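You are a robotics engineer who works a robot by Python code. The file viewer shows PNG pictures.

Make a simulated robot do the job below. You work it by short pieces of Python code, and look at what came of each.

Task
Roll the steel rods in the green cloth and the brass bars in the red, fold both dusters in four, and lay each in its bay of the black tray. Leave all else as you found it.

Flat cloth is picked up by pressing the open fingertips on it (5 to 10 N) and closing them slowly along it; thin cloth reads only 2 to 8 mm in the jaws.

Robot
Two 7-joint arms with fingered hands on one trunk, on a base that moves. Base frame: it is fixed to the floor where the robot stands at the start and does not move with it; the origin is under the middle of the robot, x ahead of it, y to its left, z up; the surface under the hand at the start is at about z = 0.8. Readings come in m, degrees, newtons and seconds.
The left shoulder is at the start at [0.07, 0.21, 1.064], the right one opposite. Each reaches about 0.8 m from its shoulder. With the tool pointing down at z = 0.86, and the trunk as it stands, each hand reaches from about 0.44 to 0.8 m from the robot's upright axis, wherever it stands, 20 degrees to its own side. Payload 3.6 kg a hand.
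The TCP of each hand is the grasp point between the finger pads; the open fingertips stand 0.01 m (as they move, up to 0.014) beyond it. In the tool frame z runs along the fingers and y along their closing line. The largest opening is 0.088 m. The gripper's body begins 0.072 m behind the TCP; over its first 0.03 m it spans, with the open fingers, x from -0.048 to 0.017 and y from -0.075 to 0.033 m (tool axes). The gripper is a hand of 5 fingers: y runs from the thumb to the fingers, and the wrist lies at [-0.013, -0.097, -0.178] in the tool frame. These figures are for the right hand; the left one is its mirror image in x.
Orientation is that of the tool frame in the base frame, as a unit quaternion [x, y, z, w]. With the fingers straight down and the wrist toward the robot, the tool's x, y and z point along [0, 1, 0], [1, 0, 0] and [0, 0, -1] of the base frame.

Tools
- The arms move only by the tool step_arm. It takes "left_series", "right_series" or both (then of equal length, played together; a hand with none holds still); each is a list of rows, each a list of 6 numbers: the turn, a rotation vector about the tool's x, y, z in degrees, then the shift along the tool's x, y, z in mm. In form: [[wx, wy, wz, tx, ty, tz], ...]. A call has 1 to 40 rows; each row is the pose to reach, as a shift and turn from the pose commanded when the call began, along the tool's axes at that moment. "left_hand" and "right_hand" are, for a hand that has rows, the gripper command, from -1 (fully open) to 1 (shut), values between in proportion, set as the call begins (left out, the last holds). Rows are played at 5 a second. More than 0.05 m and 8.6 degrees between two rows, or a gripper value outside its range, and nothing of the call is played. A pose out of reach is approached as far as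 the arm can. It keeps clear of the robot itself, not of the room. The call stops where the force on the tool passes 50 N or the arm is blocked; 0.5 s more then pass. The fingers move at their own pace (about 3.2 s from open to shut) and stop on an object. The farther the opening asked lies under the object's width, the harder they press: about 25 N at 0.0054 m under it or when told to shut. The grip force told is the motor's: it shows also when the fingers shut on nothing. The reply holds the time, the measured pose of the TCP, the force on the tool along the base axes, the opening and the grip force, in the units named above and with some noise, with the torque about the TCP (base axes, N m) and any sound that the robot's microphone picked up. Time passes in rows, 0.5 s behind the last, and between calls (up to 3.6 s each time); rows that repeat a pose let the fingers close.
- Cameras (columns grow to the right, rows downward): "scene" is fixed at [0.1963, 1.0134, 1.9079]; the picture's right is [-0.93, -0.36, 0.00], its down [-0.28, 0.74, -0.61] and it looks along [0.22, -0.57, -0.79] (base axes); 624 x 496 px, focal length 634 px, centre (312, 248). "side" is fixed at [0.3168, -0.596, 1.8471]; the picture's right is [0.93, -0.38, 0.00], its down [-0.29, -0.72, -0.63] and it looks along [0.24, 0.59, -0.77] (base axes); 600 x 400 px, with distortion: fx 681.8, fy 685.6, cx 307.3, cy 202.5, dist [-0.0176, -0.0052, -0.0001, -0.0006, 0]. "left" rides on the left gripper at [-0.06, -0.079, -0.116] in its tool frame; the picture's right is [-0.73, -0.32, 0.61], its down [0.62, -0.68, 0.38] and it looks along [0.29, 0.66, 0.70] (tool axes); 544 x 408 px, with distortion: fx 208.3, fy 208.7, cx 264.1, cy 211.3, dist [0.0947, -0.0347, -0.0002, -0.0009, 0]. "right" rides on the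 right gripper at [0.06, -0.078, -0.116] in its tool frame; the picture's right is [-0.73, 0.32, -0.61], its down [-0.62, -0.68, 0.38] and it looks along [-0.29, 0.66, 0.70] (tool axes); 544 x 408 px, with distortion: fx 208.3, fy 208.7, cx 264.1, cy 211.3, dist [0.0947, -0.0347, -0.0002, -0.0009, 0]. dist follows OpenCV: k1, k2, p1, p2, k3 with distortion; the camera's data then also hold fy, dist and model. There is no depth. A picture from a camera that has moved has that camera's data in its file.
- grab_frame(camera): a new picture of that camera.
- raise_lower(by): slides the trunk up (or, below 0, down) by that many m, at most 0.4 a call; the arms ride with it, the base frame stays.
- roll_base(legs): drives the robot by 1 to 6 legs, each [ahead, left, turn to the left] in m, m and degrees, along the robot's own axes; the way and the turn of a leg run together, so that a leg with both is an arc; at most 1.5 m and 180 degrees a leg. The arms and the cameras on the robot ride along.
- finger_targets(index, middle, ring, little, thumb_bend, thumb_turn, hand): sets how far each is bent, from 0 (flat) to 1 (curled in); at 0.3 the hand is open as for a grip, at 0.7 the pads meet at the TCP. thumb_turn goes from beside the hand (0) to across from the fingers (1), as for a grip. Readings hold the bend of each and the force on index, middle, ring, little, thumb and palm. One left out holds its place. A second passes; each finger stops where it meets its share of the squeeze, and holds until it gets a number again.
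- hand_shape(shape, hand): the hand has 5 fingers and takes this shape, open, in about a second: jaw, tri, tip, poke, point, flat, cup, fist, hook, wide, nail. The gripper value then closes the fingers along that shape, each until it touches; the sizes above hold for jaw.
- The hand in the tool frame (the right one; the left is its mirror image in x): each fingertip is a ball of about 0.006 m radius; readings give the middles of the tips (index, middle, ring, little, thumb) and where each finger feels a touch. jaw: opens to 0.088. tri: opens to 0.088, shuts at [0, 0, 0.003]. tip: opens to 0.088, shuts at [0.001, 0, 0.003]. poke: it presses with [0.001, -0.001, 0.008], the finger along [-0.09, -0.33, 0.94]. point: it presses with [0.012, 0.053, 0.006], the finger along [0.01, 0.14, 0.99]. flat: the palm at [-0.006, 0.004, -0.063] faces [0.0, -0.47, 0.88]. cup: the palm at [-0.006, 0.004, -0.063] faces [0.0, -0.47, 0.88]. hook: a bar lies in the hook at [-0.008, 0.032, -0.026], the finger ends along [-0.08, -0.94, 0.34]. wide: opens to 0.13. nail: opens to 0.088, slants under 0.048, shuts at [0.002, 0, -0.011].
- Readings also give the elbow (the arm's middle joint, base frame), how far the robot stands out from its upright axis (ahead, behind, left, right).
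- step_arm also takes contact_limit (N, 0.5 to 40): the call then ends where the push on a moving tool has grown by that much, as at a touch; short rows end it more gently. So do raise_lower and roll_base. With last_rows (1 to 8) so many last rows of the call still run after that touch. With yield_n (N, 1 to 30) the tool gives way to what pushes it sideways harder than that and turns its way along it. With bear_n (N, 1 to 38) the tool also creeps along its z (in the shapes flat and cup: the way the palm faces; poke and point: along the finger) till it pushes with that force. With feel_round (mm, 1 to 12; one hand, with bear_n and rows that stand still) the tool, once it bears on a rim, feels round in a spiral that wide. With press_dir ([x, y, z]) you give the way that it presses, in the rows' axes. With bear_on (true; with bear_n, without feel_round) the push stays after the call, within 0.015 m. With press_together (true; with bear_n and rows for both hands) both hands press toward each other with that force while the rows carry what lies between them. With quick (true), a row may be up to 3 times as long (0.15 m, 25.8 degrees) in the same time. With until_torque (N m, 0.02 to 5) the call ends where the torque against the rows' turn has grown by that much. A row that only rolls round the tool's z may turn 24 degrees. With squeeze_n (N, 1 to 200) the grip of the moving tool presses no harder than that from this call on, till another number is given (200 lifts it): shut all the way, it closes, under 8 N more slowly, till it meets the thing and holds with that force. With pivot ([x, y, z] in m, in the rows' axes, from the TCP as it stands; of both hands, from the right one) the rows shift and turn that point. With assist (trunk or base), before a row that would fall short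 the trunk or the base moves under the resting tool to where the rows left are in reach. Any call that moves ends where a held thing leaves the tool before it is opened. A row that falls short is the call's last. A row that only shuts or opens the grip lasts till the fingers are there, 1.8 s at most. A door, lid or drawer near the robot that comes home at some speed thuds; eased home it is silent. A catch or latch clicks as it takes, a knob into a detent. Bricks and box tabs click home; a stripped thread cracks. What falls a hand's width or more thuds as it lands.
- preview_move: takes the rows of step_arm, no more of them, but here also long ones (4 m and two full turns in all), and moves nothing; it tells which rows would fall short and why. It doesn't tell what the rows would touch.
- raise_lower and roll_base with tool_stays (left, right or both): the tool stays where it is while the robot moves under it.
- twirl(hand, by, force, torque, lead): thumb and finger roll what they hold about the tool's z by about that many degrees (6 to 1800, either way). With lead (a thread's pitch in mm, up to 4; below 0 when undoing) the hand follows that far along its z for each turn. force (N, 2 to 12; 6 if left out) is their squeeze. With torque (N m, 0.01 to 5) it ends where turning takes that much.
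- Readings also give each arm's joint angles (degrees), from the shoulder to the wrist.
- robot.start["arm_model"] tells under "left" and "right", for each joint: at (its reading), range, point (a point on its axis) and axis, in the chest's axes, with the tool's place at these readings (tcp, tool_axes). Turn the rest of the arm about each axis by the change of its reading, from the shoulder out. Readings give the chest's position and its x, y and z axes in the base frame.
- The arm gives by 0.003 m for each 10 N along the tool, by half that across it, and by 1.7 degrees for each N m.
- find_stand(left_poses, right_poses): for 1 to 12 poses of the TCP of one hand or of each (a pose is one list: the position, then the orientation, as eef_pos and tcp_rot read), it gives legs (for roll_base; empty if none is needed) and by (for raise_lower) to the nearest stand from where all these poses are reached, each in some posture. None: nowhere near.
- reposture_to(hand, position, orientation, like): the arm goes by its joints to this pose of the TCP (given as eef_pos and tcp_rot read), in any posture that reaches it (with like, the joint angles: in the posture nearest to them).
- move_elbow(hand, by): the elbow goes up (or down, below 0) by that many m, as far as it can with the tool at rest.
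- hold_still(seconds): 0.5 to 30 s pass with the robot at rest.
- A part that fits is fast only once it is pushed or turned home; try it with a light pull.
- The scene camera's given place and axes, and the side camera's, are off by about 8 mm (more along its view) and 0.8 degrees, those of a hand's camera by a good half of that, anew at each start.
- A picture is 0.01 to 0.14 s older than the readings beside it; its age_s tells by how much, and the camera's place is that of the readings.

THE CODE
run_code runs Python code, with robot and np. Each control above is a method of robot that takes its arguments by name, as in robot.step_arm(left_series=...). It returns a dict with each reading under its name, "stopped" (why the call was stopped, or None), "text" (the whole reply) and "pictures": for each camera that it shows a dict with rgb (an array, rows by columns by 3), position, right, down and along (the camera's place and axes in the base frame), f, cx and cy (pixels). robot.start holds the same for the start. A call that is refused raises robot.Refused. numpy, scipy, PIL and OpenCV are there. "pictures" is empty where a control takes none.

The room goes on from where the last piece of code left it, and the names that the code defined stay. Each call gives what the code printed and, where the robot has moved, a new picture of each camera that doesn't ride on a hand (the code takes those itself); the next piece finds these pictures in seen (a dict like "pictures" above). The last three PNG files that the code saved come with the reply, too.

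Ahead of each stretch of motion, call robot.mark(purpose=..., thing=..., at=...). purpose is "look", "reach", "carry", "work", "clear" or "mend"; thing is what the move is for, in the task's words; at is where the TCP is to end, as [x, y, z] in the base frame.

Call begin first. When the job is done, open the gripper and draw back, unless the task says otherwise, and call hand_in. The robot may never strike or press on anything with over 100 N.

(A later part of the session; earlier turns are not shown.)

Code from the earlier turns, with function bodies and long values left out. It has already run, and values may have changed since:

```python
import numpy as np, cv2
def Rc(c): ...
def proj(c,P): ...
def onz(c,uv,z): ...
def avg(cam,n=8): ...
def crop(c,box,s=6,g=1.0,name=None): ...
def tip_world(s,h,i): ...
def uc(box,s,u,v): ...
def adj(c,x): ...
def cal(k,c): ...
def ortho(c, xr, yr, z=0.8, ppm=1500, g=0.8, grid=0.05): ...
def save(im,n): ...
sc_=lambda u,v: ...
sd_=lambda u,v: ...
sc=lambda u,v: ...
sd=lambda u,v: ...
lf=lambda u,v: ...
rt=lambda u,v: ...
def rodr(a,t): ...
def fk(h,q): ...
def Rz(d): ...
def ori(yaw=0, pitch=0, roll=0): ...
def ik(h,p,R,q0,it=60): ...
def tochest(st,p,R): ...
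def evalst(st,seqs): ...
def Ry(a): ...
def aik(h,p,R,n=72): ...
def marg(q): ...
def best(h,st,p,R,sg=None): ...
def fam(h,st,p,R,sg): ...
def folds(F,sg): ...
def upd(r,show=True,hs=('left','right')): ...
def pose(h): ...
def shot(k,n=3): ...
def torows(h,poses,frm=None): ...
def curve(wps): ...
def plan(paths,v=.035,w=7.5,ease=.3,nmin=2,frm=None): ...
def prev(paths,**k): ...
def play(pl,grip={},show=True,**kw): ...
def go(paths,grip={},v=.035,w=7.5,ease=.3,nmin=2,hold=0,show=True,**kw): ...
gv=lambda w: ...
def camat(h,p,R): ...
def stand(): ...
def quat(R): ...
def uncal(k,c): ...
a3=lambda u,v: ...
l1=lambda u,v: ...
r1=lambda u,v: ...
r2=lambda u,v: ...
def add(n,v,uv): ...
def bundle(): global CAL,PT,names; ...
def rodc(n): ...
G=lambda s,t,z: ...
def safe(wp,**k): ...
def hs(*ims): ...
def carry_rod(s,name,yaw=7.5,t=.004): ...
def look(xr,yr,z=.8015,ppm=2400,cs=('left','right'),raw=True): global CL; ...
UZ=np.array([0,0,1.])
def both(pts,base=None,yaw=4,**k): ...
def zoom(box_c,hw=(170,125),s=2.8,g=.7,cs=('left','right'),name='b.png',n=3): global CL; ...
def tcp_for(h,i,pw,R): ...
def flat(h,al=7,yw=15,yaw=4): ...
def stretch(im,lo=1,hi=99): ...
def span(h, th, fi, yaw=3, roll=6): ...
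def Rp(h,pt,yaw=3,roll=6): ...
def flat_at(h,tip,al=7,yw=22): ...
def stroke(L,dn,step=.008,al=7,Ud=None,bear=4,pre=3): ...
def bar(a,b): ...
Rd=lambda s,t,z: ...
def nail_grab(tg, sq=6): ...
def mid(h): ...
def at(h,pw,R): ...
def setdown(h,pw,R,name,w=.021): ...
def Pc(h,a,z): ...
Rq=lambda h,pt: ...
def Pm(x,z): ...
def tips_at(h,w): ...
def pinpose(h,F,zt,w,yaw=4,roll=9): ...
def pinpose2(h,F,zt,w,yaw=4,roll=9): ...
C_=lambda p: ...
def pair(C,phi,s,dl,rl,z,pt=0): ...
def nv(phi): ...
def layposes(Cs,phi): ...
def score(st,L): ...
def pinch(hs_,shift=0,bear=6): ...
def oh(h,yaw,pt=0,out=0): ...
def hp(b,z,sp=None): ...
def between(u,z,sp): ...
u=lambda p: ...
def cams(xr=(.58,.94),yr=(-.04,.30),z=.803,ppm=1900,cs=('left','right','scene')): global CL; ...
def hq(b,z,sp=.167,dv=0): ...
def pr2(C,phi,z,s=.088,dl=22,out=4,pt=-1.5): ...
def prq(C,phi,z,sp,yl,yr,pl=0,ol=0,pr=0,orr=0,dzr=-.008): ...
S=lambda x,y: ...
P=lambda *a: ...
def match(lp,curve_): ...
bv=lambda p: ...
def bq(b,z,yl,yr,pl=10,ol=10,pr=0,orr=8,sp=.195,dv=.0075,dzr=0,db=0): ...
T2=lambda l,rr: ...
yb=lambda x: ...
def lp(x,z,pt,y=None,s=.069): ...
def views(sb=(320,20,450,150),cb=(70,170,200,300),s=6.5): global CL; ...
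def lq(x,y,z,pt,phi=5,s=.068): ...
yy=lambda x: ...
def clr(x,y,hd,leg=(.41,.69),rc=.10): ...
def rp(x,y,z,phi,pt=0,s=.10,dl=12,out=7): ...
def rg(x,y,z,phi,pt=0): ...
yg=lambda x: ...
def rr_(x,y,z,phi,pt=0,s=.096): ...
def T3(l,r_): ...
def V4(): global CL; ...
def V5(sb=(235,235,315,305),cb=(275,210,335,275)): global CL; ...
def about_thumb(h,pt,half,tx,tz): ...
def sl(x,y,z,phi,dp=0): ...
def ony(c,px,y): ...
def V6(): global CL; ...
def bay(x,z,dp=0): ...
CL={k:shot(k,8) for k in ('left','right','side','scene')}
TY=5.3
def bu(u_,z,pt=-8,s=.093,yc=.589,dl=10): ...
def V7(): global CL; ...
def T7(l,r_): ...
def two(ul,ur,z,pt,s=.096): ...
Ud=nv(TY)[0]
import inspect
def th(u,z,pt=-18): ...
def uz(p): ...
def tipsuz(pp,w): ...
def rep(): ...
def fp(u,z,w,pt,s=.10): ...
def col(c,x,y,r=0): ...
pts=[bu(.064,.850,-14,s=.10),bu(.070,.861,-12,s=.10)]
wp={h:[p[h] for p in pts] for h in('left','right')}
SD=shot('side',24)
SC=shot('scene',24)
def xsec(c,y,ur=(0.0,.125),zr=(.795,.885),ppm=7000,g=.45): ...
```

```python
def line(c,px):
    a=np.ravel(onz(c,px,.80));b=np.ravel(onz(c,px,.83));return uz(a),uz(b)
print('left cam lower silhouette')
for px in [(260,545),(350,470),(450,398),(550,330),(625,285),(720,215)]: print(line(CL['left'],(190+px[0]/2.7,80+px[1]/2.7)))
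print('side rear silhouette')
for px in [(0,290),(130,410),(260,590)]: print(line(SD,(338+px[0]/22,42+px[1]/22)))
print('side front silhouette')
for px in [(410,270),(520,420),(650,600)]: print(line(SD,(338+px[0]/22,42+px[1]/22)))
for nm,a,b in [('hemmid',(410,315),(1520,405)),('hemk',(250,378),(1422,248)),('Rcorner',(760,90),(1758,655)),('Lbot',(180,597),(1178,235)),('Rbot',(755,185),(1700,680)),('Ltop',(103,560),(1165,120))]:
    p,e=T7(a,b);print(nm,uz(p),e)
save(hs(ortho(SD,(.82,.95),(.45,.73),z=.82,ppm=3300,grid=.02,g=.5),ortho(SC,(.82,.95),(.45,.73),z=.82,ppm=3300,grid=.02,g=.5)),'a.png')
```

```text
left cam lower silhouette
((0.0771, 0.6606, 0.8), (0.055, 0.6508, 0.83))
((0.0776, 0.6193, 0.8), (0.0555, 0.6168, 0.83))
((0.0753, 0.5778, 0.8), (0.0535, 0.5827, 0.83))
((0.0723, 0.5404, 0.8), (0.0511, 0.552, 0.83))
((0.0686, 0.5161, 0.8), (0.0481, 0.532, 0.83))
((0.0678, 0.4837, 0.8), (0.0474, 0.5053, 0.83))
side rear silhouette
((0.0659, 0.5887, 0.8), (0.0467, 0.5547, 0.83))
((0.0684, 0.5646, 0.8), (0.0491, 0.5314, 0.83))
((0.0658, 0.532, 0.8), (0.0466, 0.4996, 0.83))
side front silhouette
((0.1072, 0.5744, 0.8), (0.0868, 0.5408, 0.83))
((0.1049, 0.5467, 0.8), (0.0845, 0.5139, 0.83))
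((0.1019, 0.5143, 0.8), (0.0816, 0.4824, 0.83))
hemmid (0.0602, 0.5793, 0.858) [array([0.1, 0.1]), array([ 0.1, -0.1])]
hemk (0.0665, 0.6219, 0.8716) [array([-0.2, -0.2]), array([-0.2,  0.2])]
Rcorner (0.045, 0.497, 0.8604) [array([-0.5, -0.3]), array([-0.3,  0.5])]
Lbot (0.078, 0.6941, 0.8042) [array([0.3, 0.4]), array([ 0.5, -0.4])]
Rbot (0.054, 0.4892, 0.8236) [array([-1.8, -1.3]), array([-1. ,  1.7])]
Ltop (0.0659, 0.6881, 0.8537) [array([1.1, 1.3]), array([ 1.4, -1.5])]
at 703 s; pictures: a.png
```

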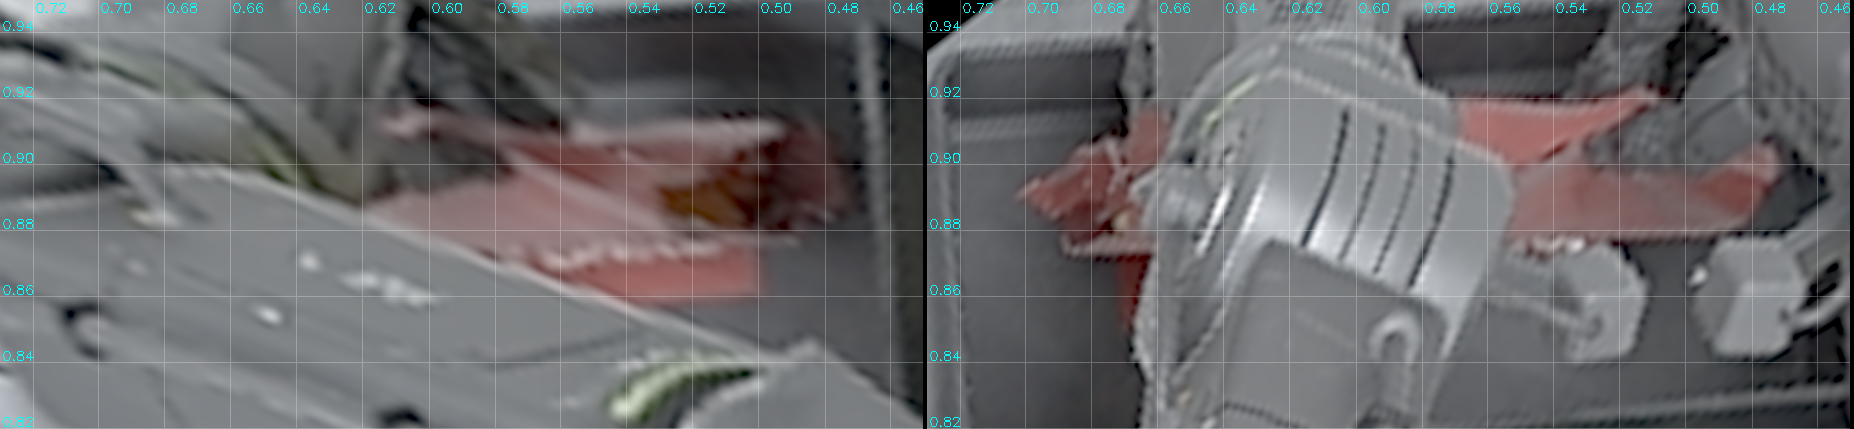

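```python
pts=[bu(.073,.857,-13,s=.10),bu(.080,.8525,-15,s=.10),bu(.086,.847,-17,s=.10)]
wp={h:[p[h] for p in pts] for h in('left','right')}
print(safe(wp,v=.0035,w=2))
robot.mark(purpose='carry',thing='brass bars in the red cloth',at=[float(x) for x in pts[-1]['right'][0]])
r=go(wp,v=.0035,w=2,hold=2)
rep()
V7()
```

```text
True
t 706.1 stopped: None
  left [0.896  0.6472 0.8472] ypr [ -2.7 -17.   -7.1] F [0.2, 0.3, 0.4] w 0.0014 g 18.2 [0.0, 0.1, 0.1, 0.0, 0.0, 0.0] q [74.8, 26.2, -86.7, 57.7, 71.8, -25.6, 18.4]
  right [0.9047 0.5468 0.8476] ypr [ 13.4 -16.5   7.5] F [-1.5, -0.6, 0.4] w 0.0 g 17.5 [0.0, 0.1, 0.0, 0.1, 0.0, 0.0] q [68.2, 7.6, -76.6, 61.0, 19.4, -56.0, 72.9]
left [0.09, 0.04, 0.32] [-0.03, 0.04, -0.03] None [(0.0927, 0.8477), (0.0926, 0.845), (0.0914, 0.8439), (0.0837, 0.8459)]
right [-1.15, -0.54, 0.25] [0.03, -0.06, -0.04] None [(0.0881, 0.8452), (0.0901, 0.8434), (0.0873, 0.8454), (0.0808, 0.8442)]
at 706 s; pictures: scene, side, a.png, b.png
```

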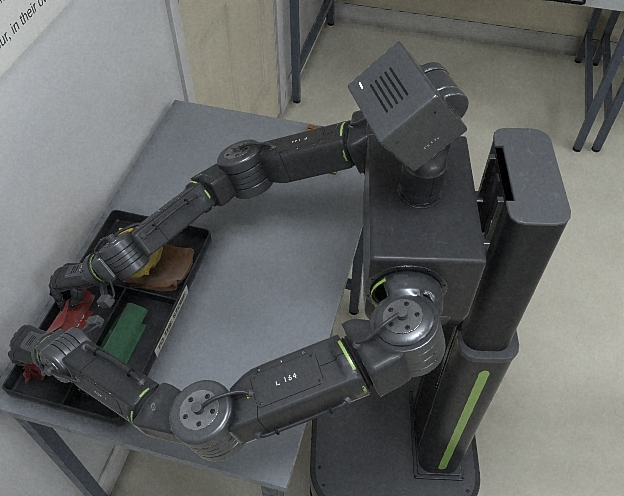

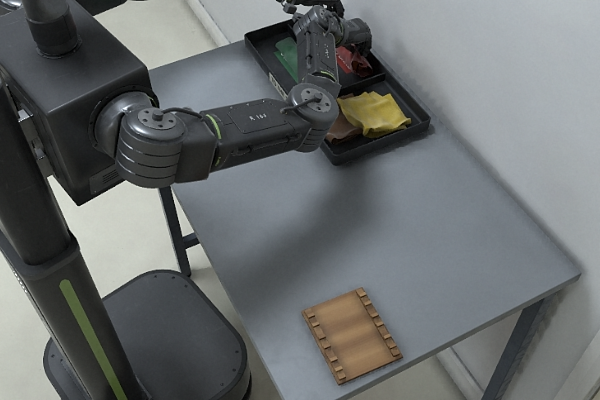

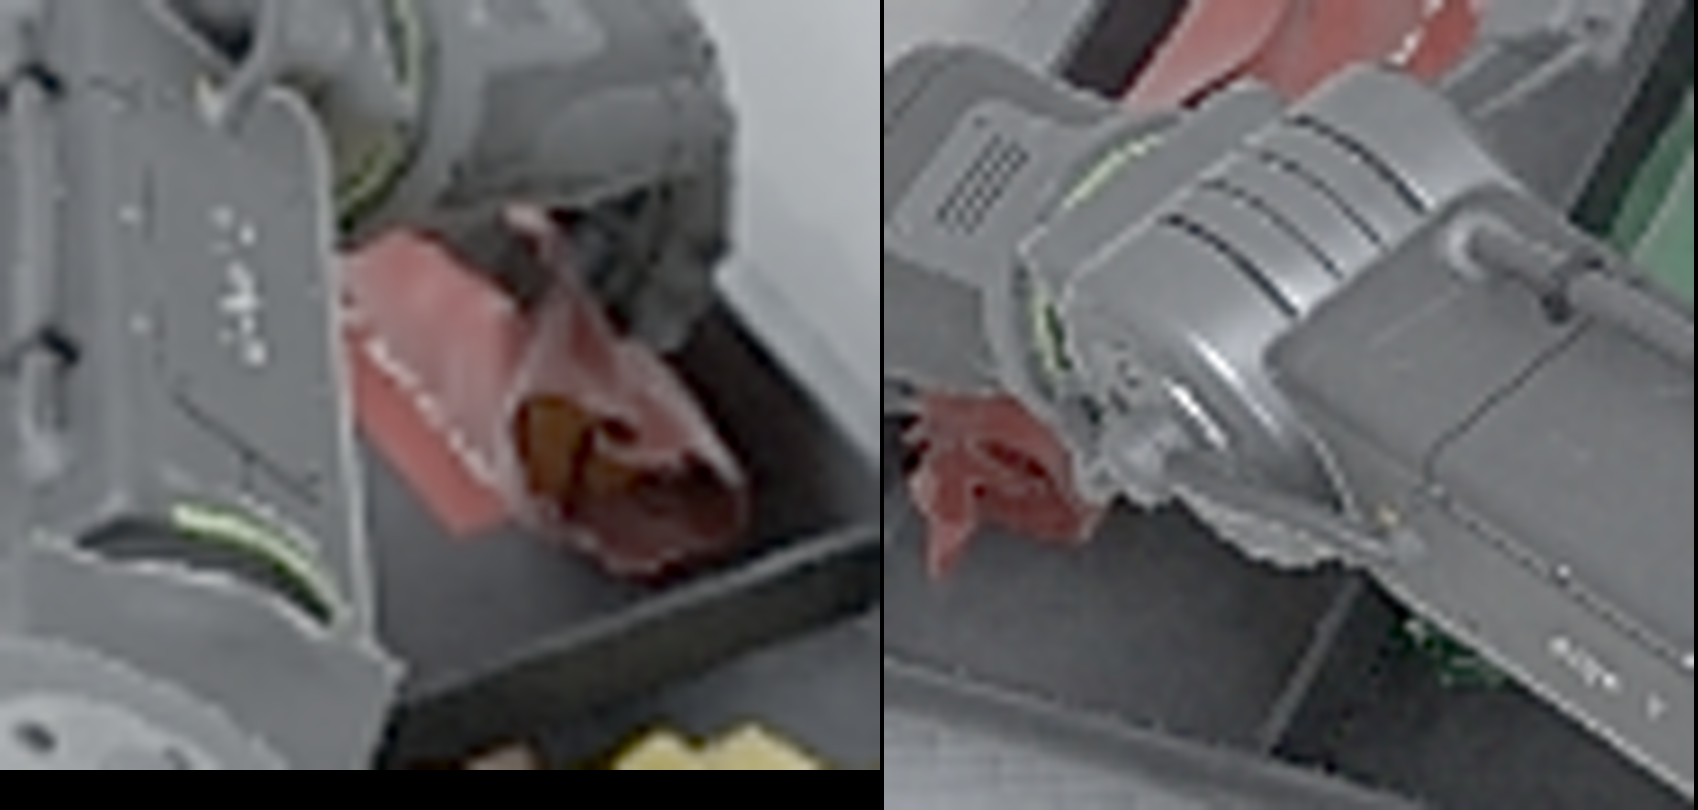

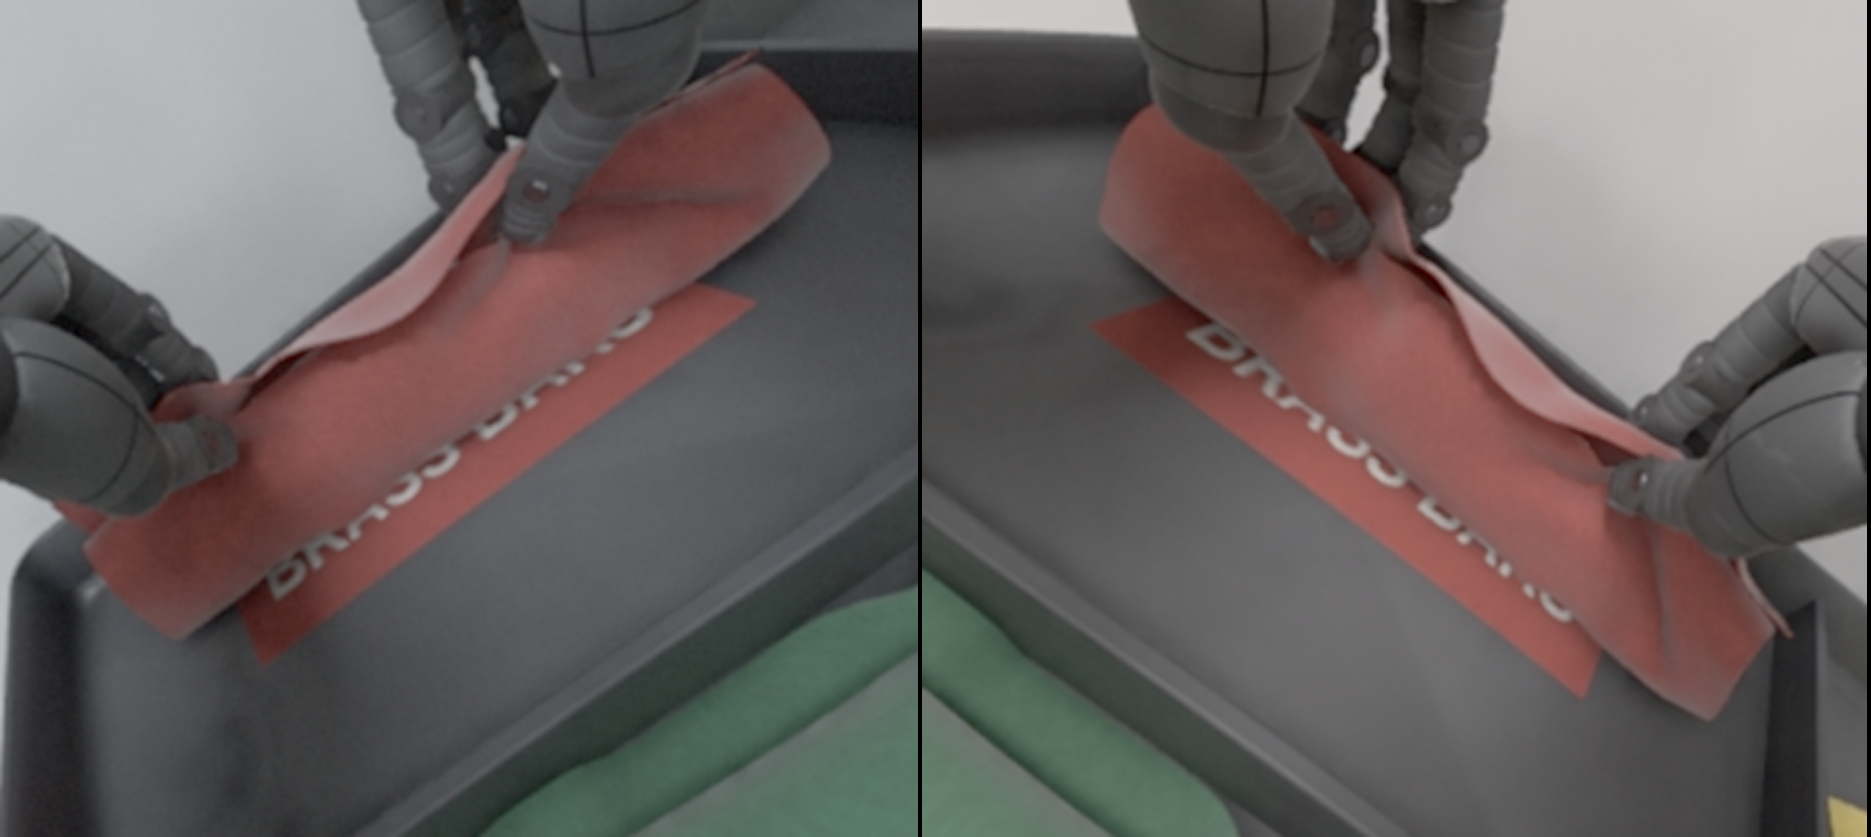

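```python
SD=shot('side',30);SC=shot('scene',30)
save(hs(crop(SD,(340,46,380,84),22,.4),crop(SC,(18,350,58,388),22,.4)),'a.png')
save(hs(xsec(SD,-.083,ur=(.03,.13),zr=(.79,.87),ppm=9000),xsec(SD,-.108,ur=(.03,.13),zr=(.79,.87),ppm=9000)),'b.png')
```

```text
at 706 s; pictures: a.png, b.png
```

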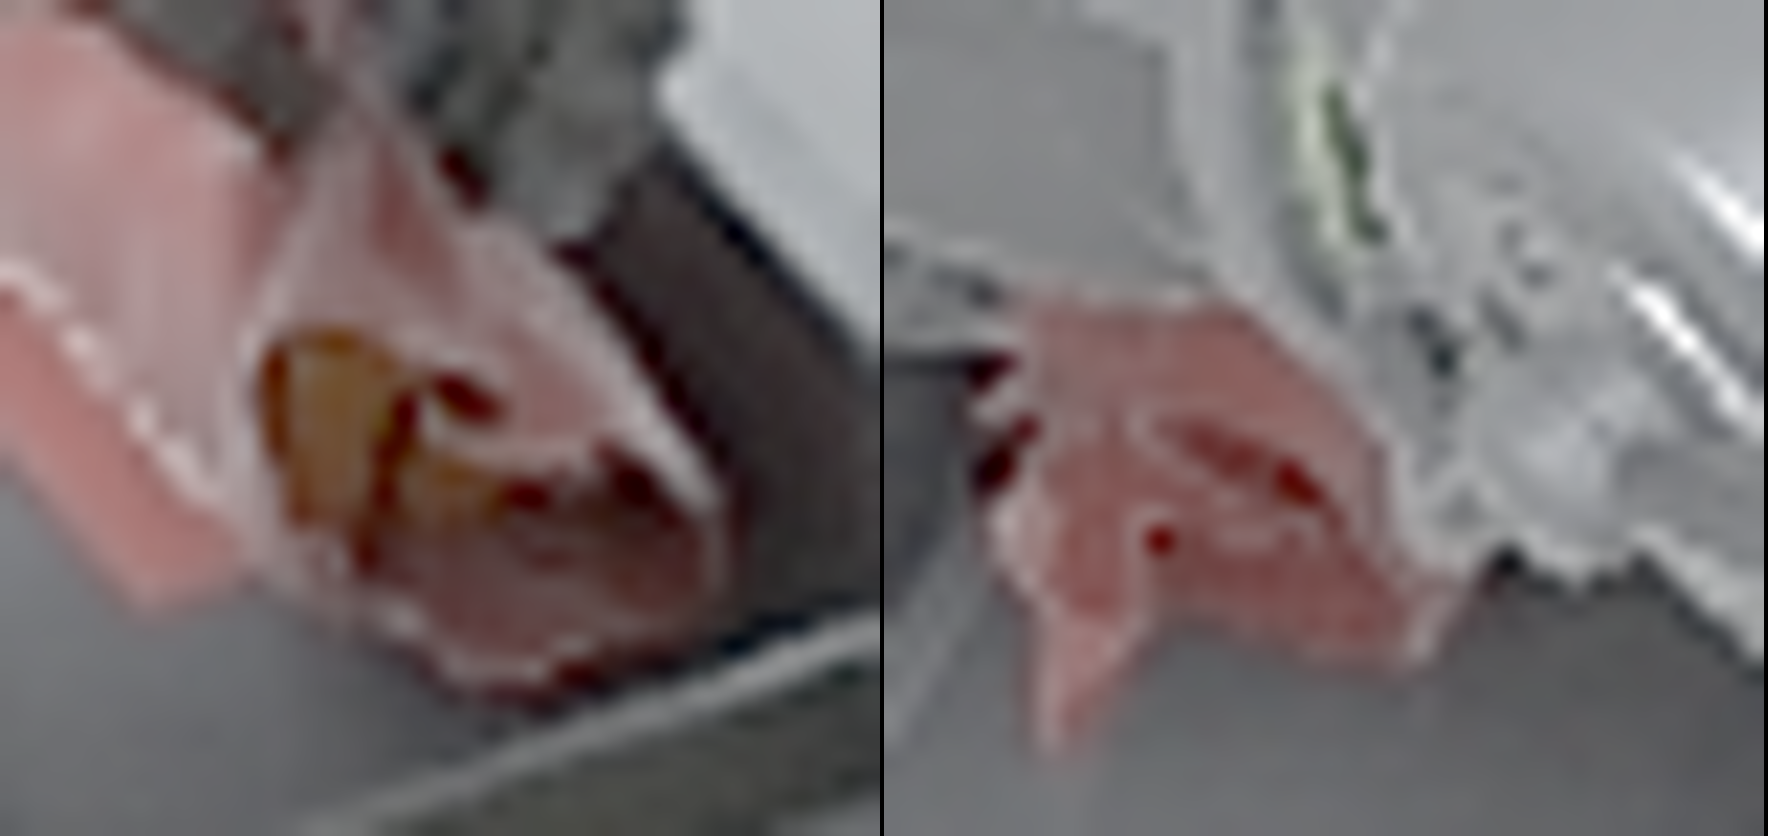

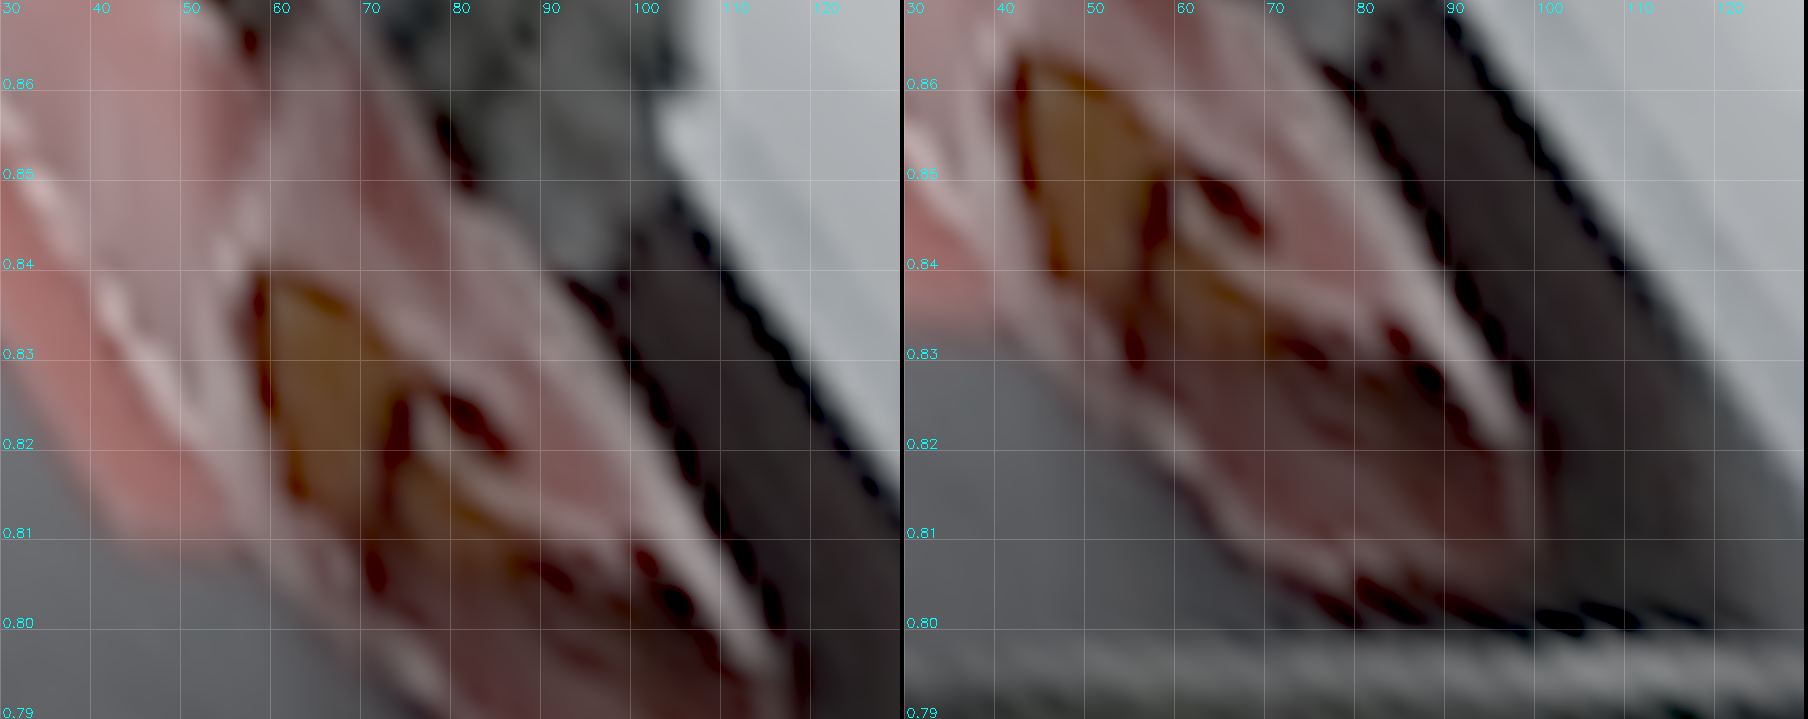

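```python
pts=[bu(.078,.843,-18,s=.10),bu(.070,.839,-19,s=.10),bu(.064,.8355,-20,s=.10)]
wp={h:[p[h] for p in pts] for h in('left','right')}
print(safe(wp,v=.004,w=2))
robot.mark(purpose='work',thing='red cloth',at=[float(x) for x in pts[-1]['right'][0]])
r=go(wp,v=.004,w=2,hold=2,contact_limit=7)
rep()
V7()
```

```text
True
t 708.2 stopped: stopped in row 8 (right hand): the force on the tool changed by as much as was asked; the commanded pose now lies on the row's line, as far along as the tool got
  left [0.881  0.6449 0.8421] ypr [ -2.4 -19.1  -7.5] F [0.0, 0.6, 3.0] w 0.0008 g 17.6 [0.1, 0.1, 0.1, 0.0, 0.1, 0.0] q [73.8, 30.1, -88.2, 64.7, 62.7, -22.8, 28.7]
  right [0.8914 0.5459 0.8432] ypr [ 12.9 -19.3   7.3] F [-2.3, -0.1, 2.0] w 0.0 g 17.8 [0.0, 0.0, 0.1, 0.1, 0.1, 0.0] q [67.1, 9.1, -78.8, 66.1, 14.2, -58.3, 78.7]
left None [-0.03, 0.06, -0.07] None [(0.0791, 0.8432), (0.0775, 0.84), (0.0761, 0.8399), (0.0701, 0.8414)]
right None [0.02, -0.15, -0.07] None [(0.0749, 0.841), (0.076, 0.8387), (0.0739, 0.841), (0.0676, 0.8396)]
at 708 s; pictures: scene, side, a.png, b.png
```

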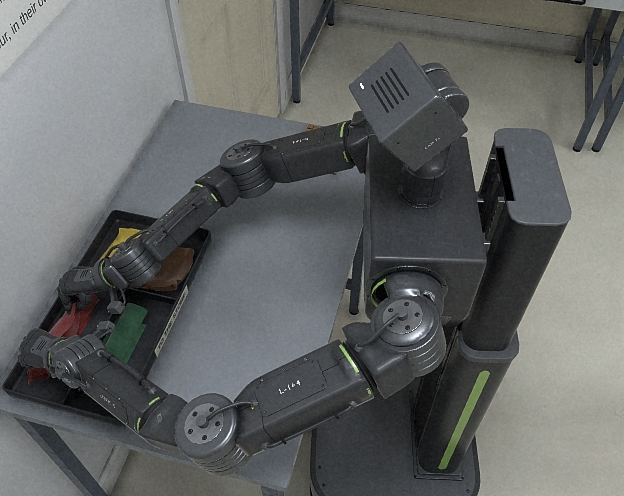

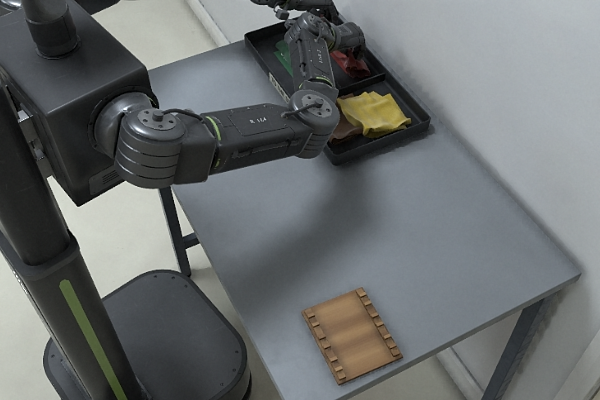

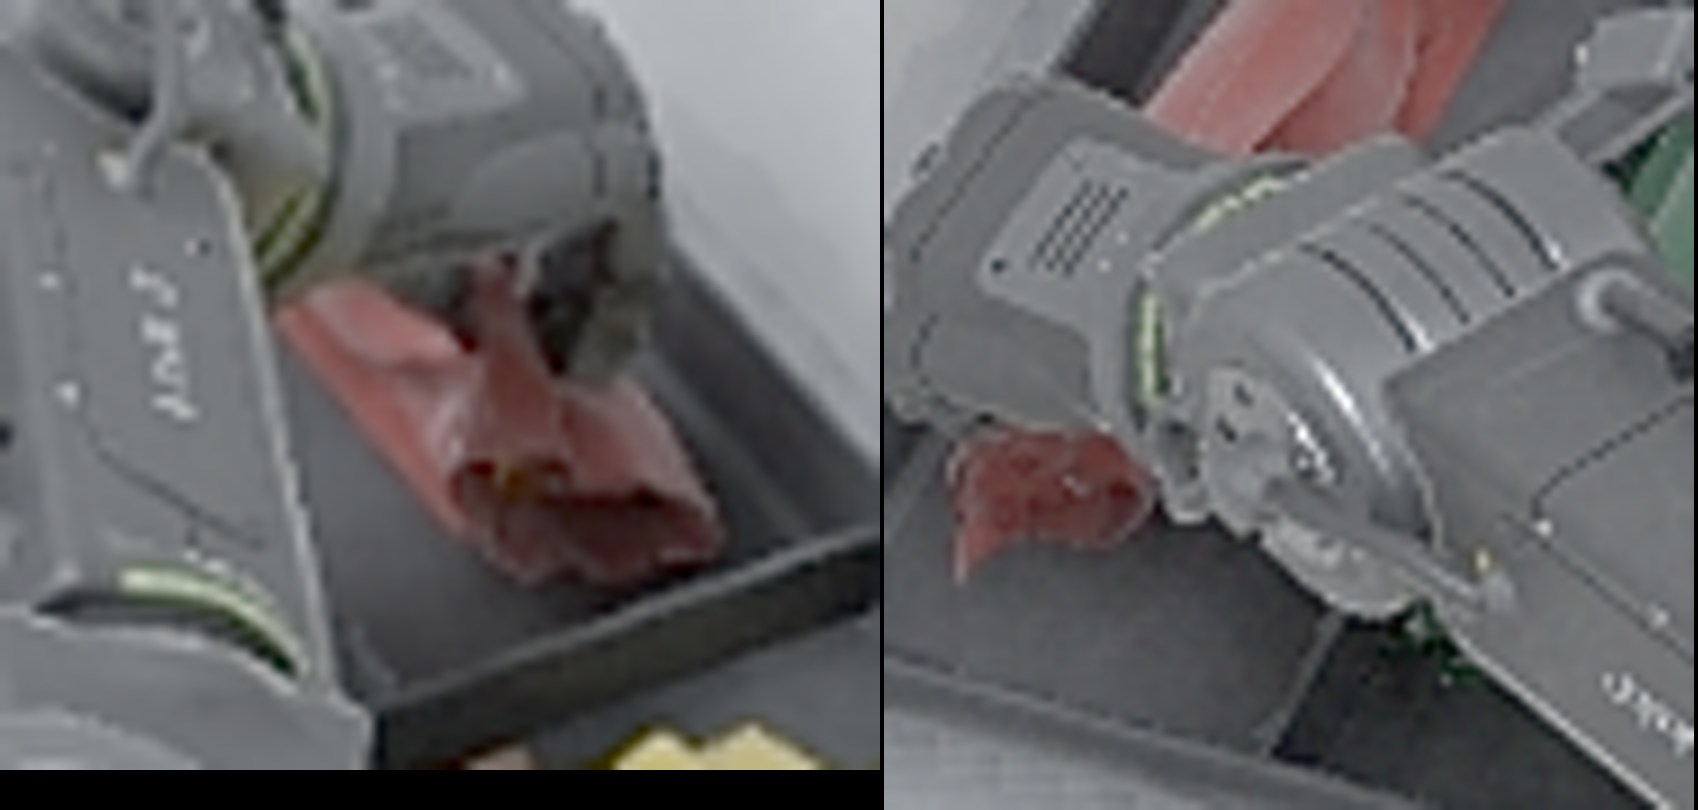

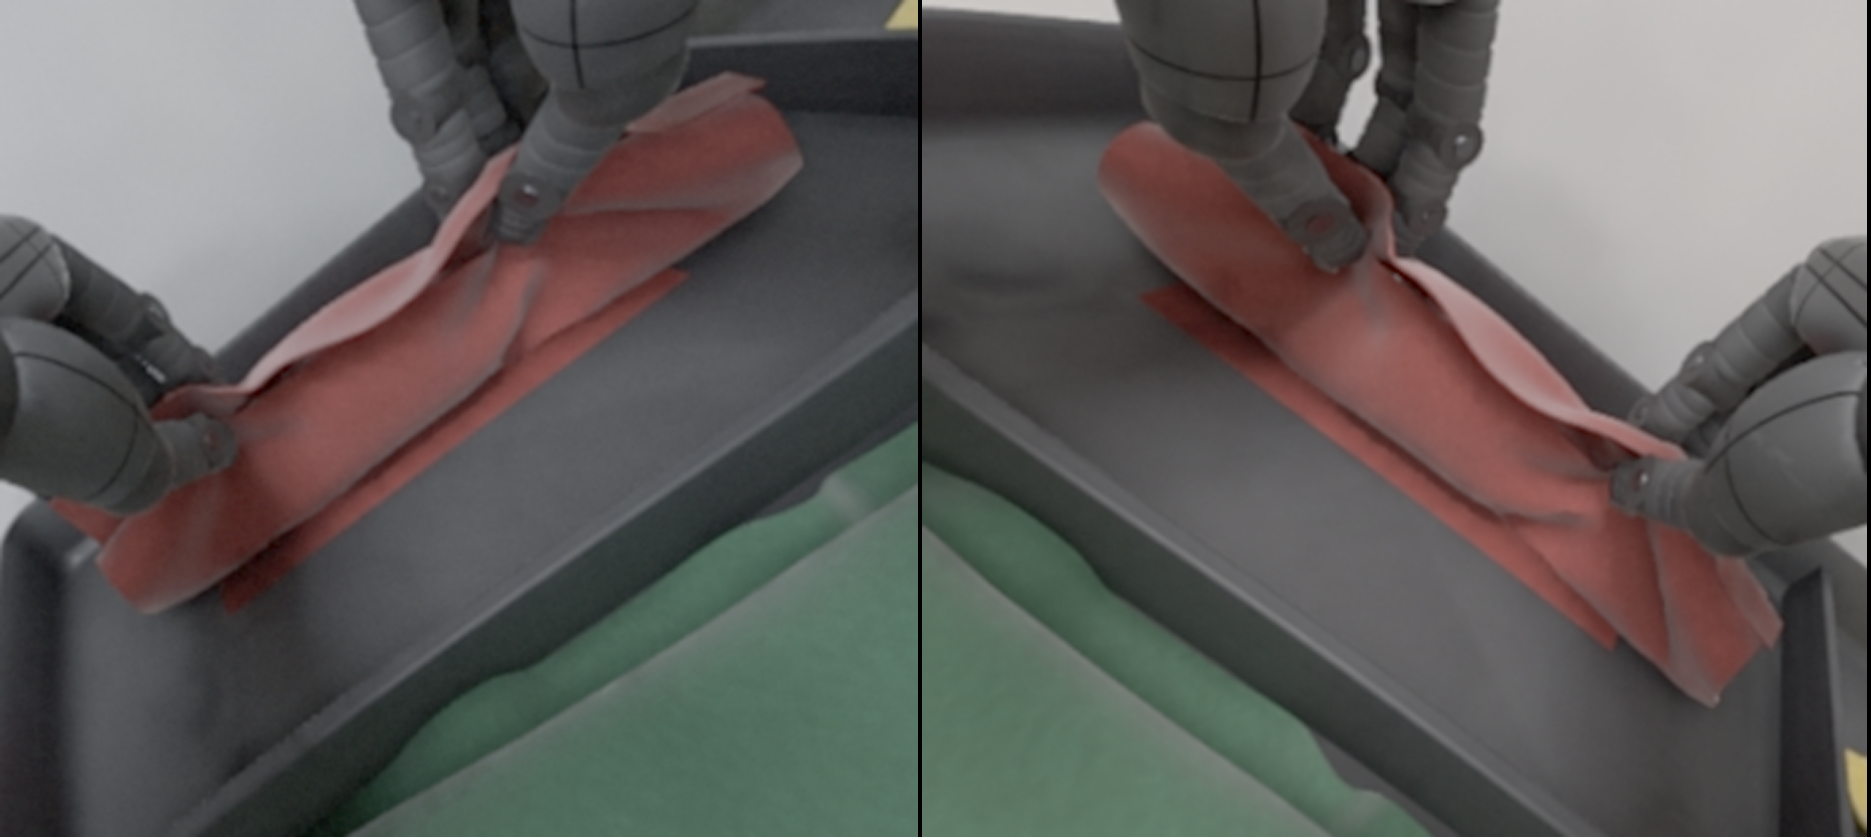

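```python
pts=[bu(.069,.8445,-20,s=.10),bu(.060,.8435,-21,s=.10),bu(.053,.840,-22,s=.10)]
wp={h:[p[h] for p in pts] for h in('left','right')}
print(safe(wp,v=.004,w=2))
robot.mark(purpose='work',thing='red cloth',at=[float(x) for x in pts[-1]['right'][0]])
r=go(wp,v=.004,w=2,hold=2)
rep()
V7()
```

```text
True
t 710.2 stopped: None
  left [0.8624 0.6443 0.8391] ypr [ -1.8 -22.1  -7.7] F [0.6, -0.2, 1.9] w 0.0008 g 17.6 [0.0, 0.1, 0.1, 0.1, 0.0, 0.1] q [69.1, 34.3, -83.5, 72.4, 48.4, -22.9, 39.1]
  right [0.8724 0.5448 0.8418] ypr [ 12.2 -22.    7.4] F [-2.6, -0.2, 8.5] w 0.0 g 17.8 [0.0, 0.1, 0.0, 0.1, 0.0, 0.1] q [64.9, 10.6, -79.3, 72.2, 8.4, -62.0, 83.1]
left [0.69, -0.23, 1.48] [0.04, 0.16, -0.02] None [(0.0606, 0.8407), (0.059, 0.8373), (0.0559, 0.8356), (0.0516, 0.8384)]
right [-2.35, -0.22, 8.97] [0.0, -0.05, 0.0] None [(0.056, 0.8398), (0.0562, 0.8386), (0.0543, 0.8393), (0.0488, 0.838)]
at 711 s; pictures: scene, side, a.png, b.png
```

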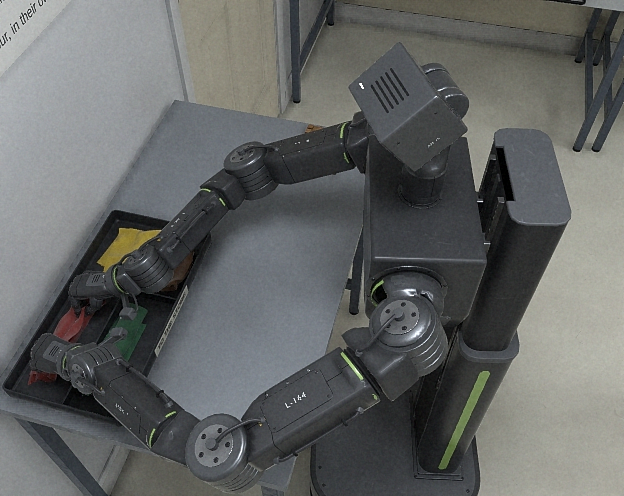

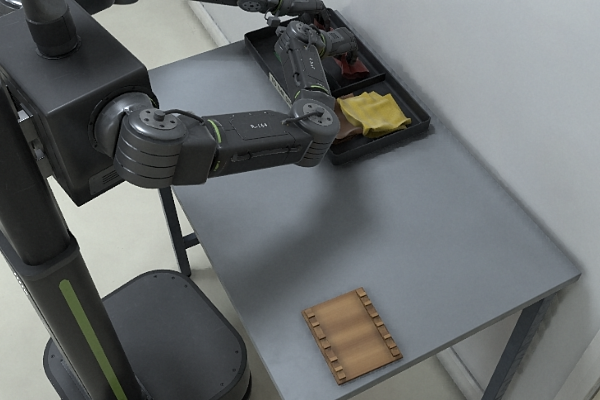

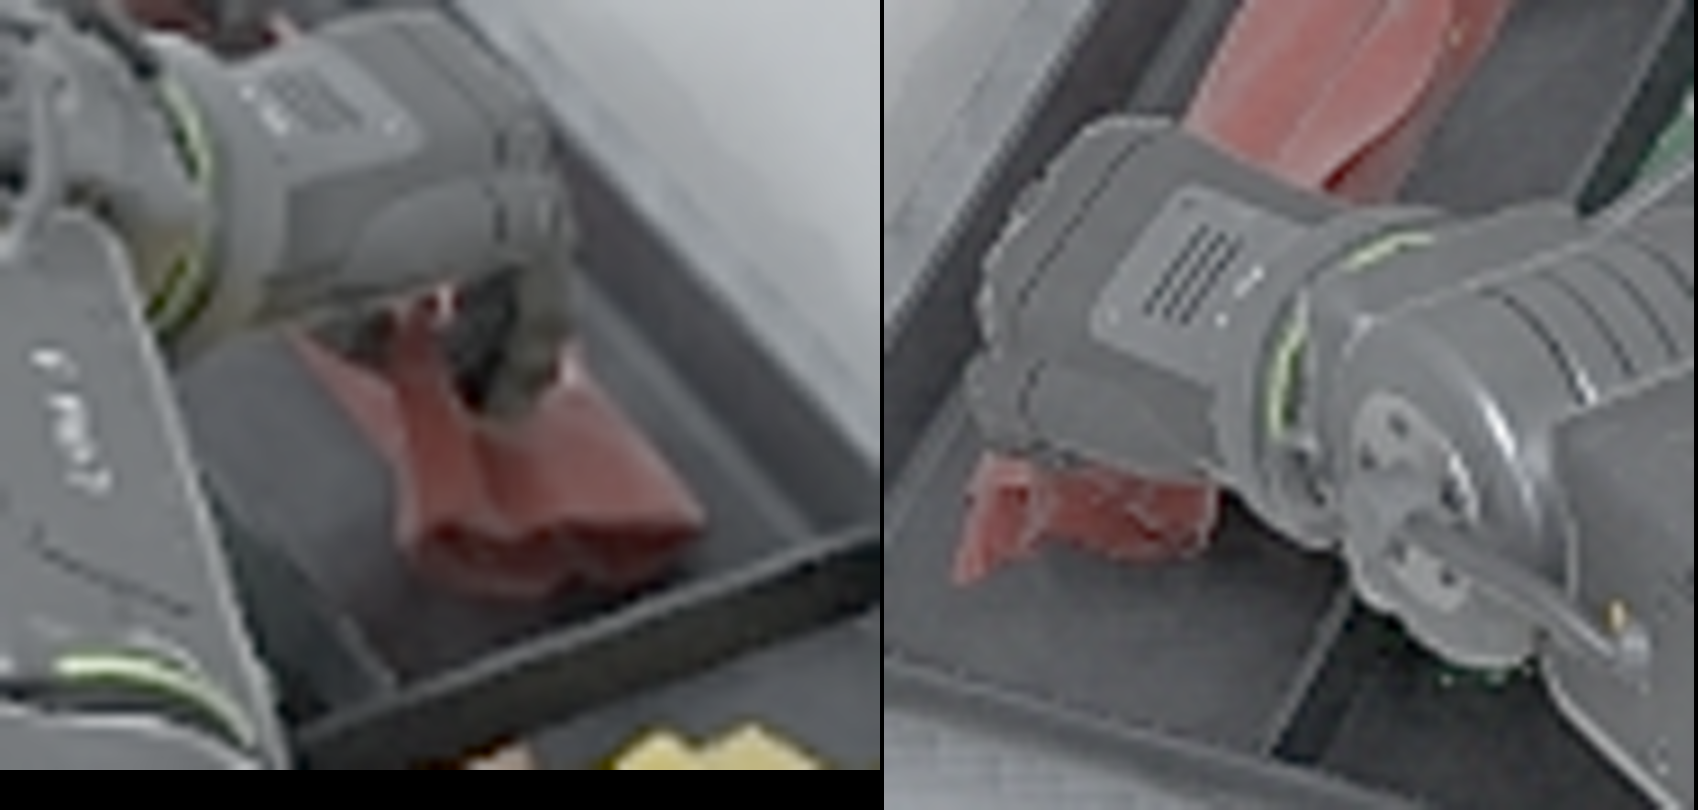

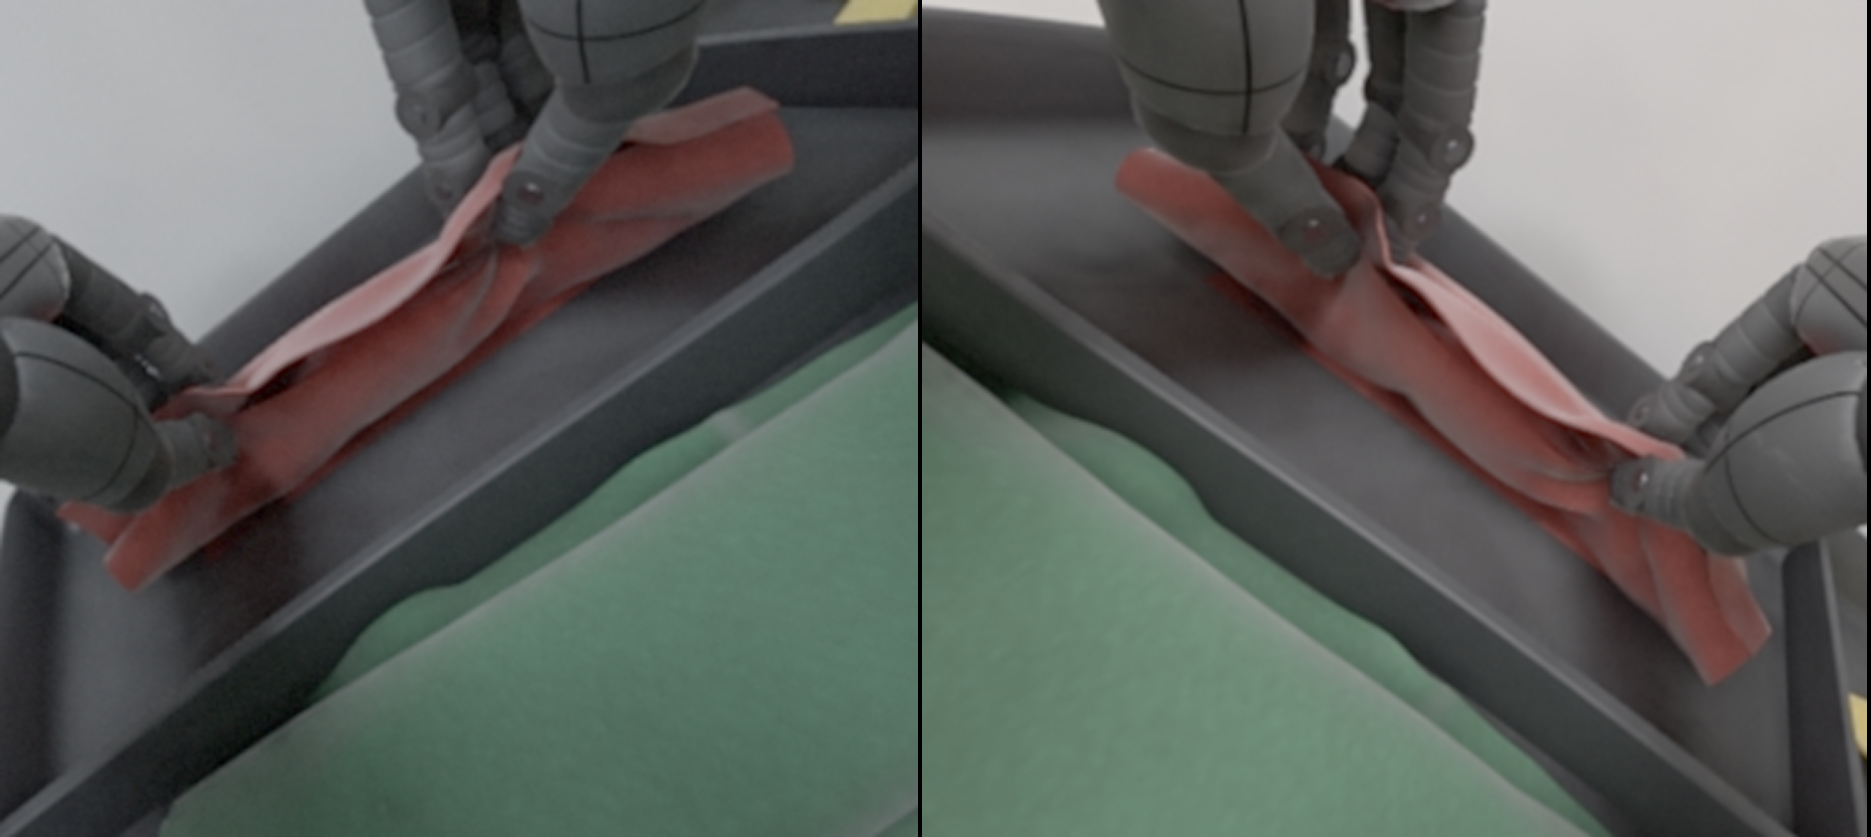

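```python
pts=[fp(.0575,.8415,.010,-20),fp(.0565,.8425,.028,-16)]
wp={h:[p[h] for p in pts] for h in('left','right')}
print(safe(wp,v=.0035,w=2));print(tipsuz(pts[-1],.028))
robot.mark(purpose='clear',thing='red cloth',at=[float(x) for x in pts[-1]['right'][0]])
r=go(wp,{'left':gv(.028),'right':gv(.028)},v=.0035,w=2,ease=0,hold=3)
rep()
V7()
```

```text
True
{'left': [(0.054, 0.6358, 0.8442), (0.0565, 0.6496, 0.8425), (0.0581, 0.6639, 0.8437), (0.0588, 0.6781, 0.8519), (0.0168, 0.6425, 0.8327)], 'right': [(0.054, 0.5522, 0.8442), (0.0565, 0.5388, 0.8425), (0.0581, 0.5249, 0.8437), (0.0588, 0.5108, 0.8519), (0.0168, 0.5386, 0.8327)]}
t 713.1 stopped: None
  left [0.8472 0.6414 0.8403] ypr [ -2.6 -15.8  -7. ] F [1.1, 0.6, 0.1] w 0.0297 g 0.0 [0.1, 0.0, 0.1, 0.0, 0.0, 0.0] q [72.4, 35.6, -86.1, 75.6, 55.8, -29.5, 35.5]
  right [0.8558 0.5419 0.836 ] ypr [ 13.4 -15.9   7.4] F [-1.1, -0.7, 0.5] w 0.0277 g 0.1 [0.0, 0.0, 0.0, 0.1, 0.0, 0.1] q [64.9, 11.6, -78.0, 74.9, 15.5, -64.4, 78.9]
left [0.88, 0.29, -0.03] [-0.06, 0.09, -0.09] None [(0.0561, 0.8433), (0.0586, 0.8419), (0.0597, 0.8433), (0.0172, 0.8336)]
right [-1.25, -0.8, 0.33] [0.04, -0.05, -0.02] None [(0.0552, 0.8386), (0.0572, 0.8359), (0.0594, 0.8384), (0.0162, 0.8278)]
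at 713 s; pictures: scene, side, a.png, b.png
```

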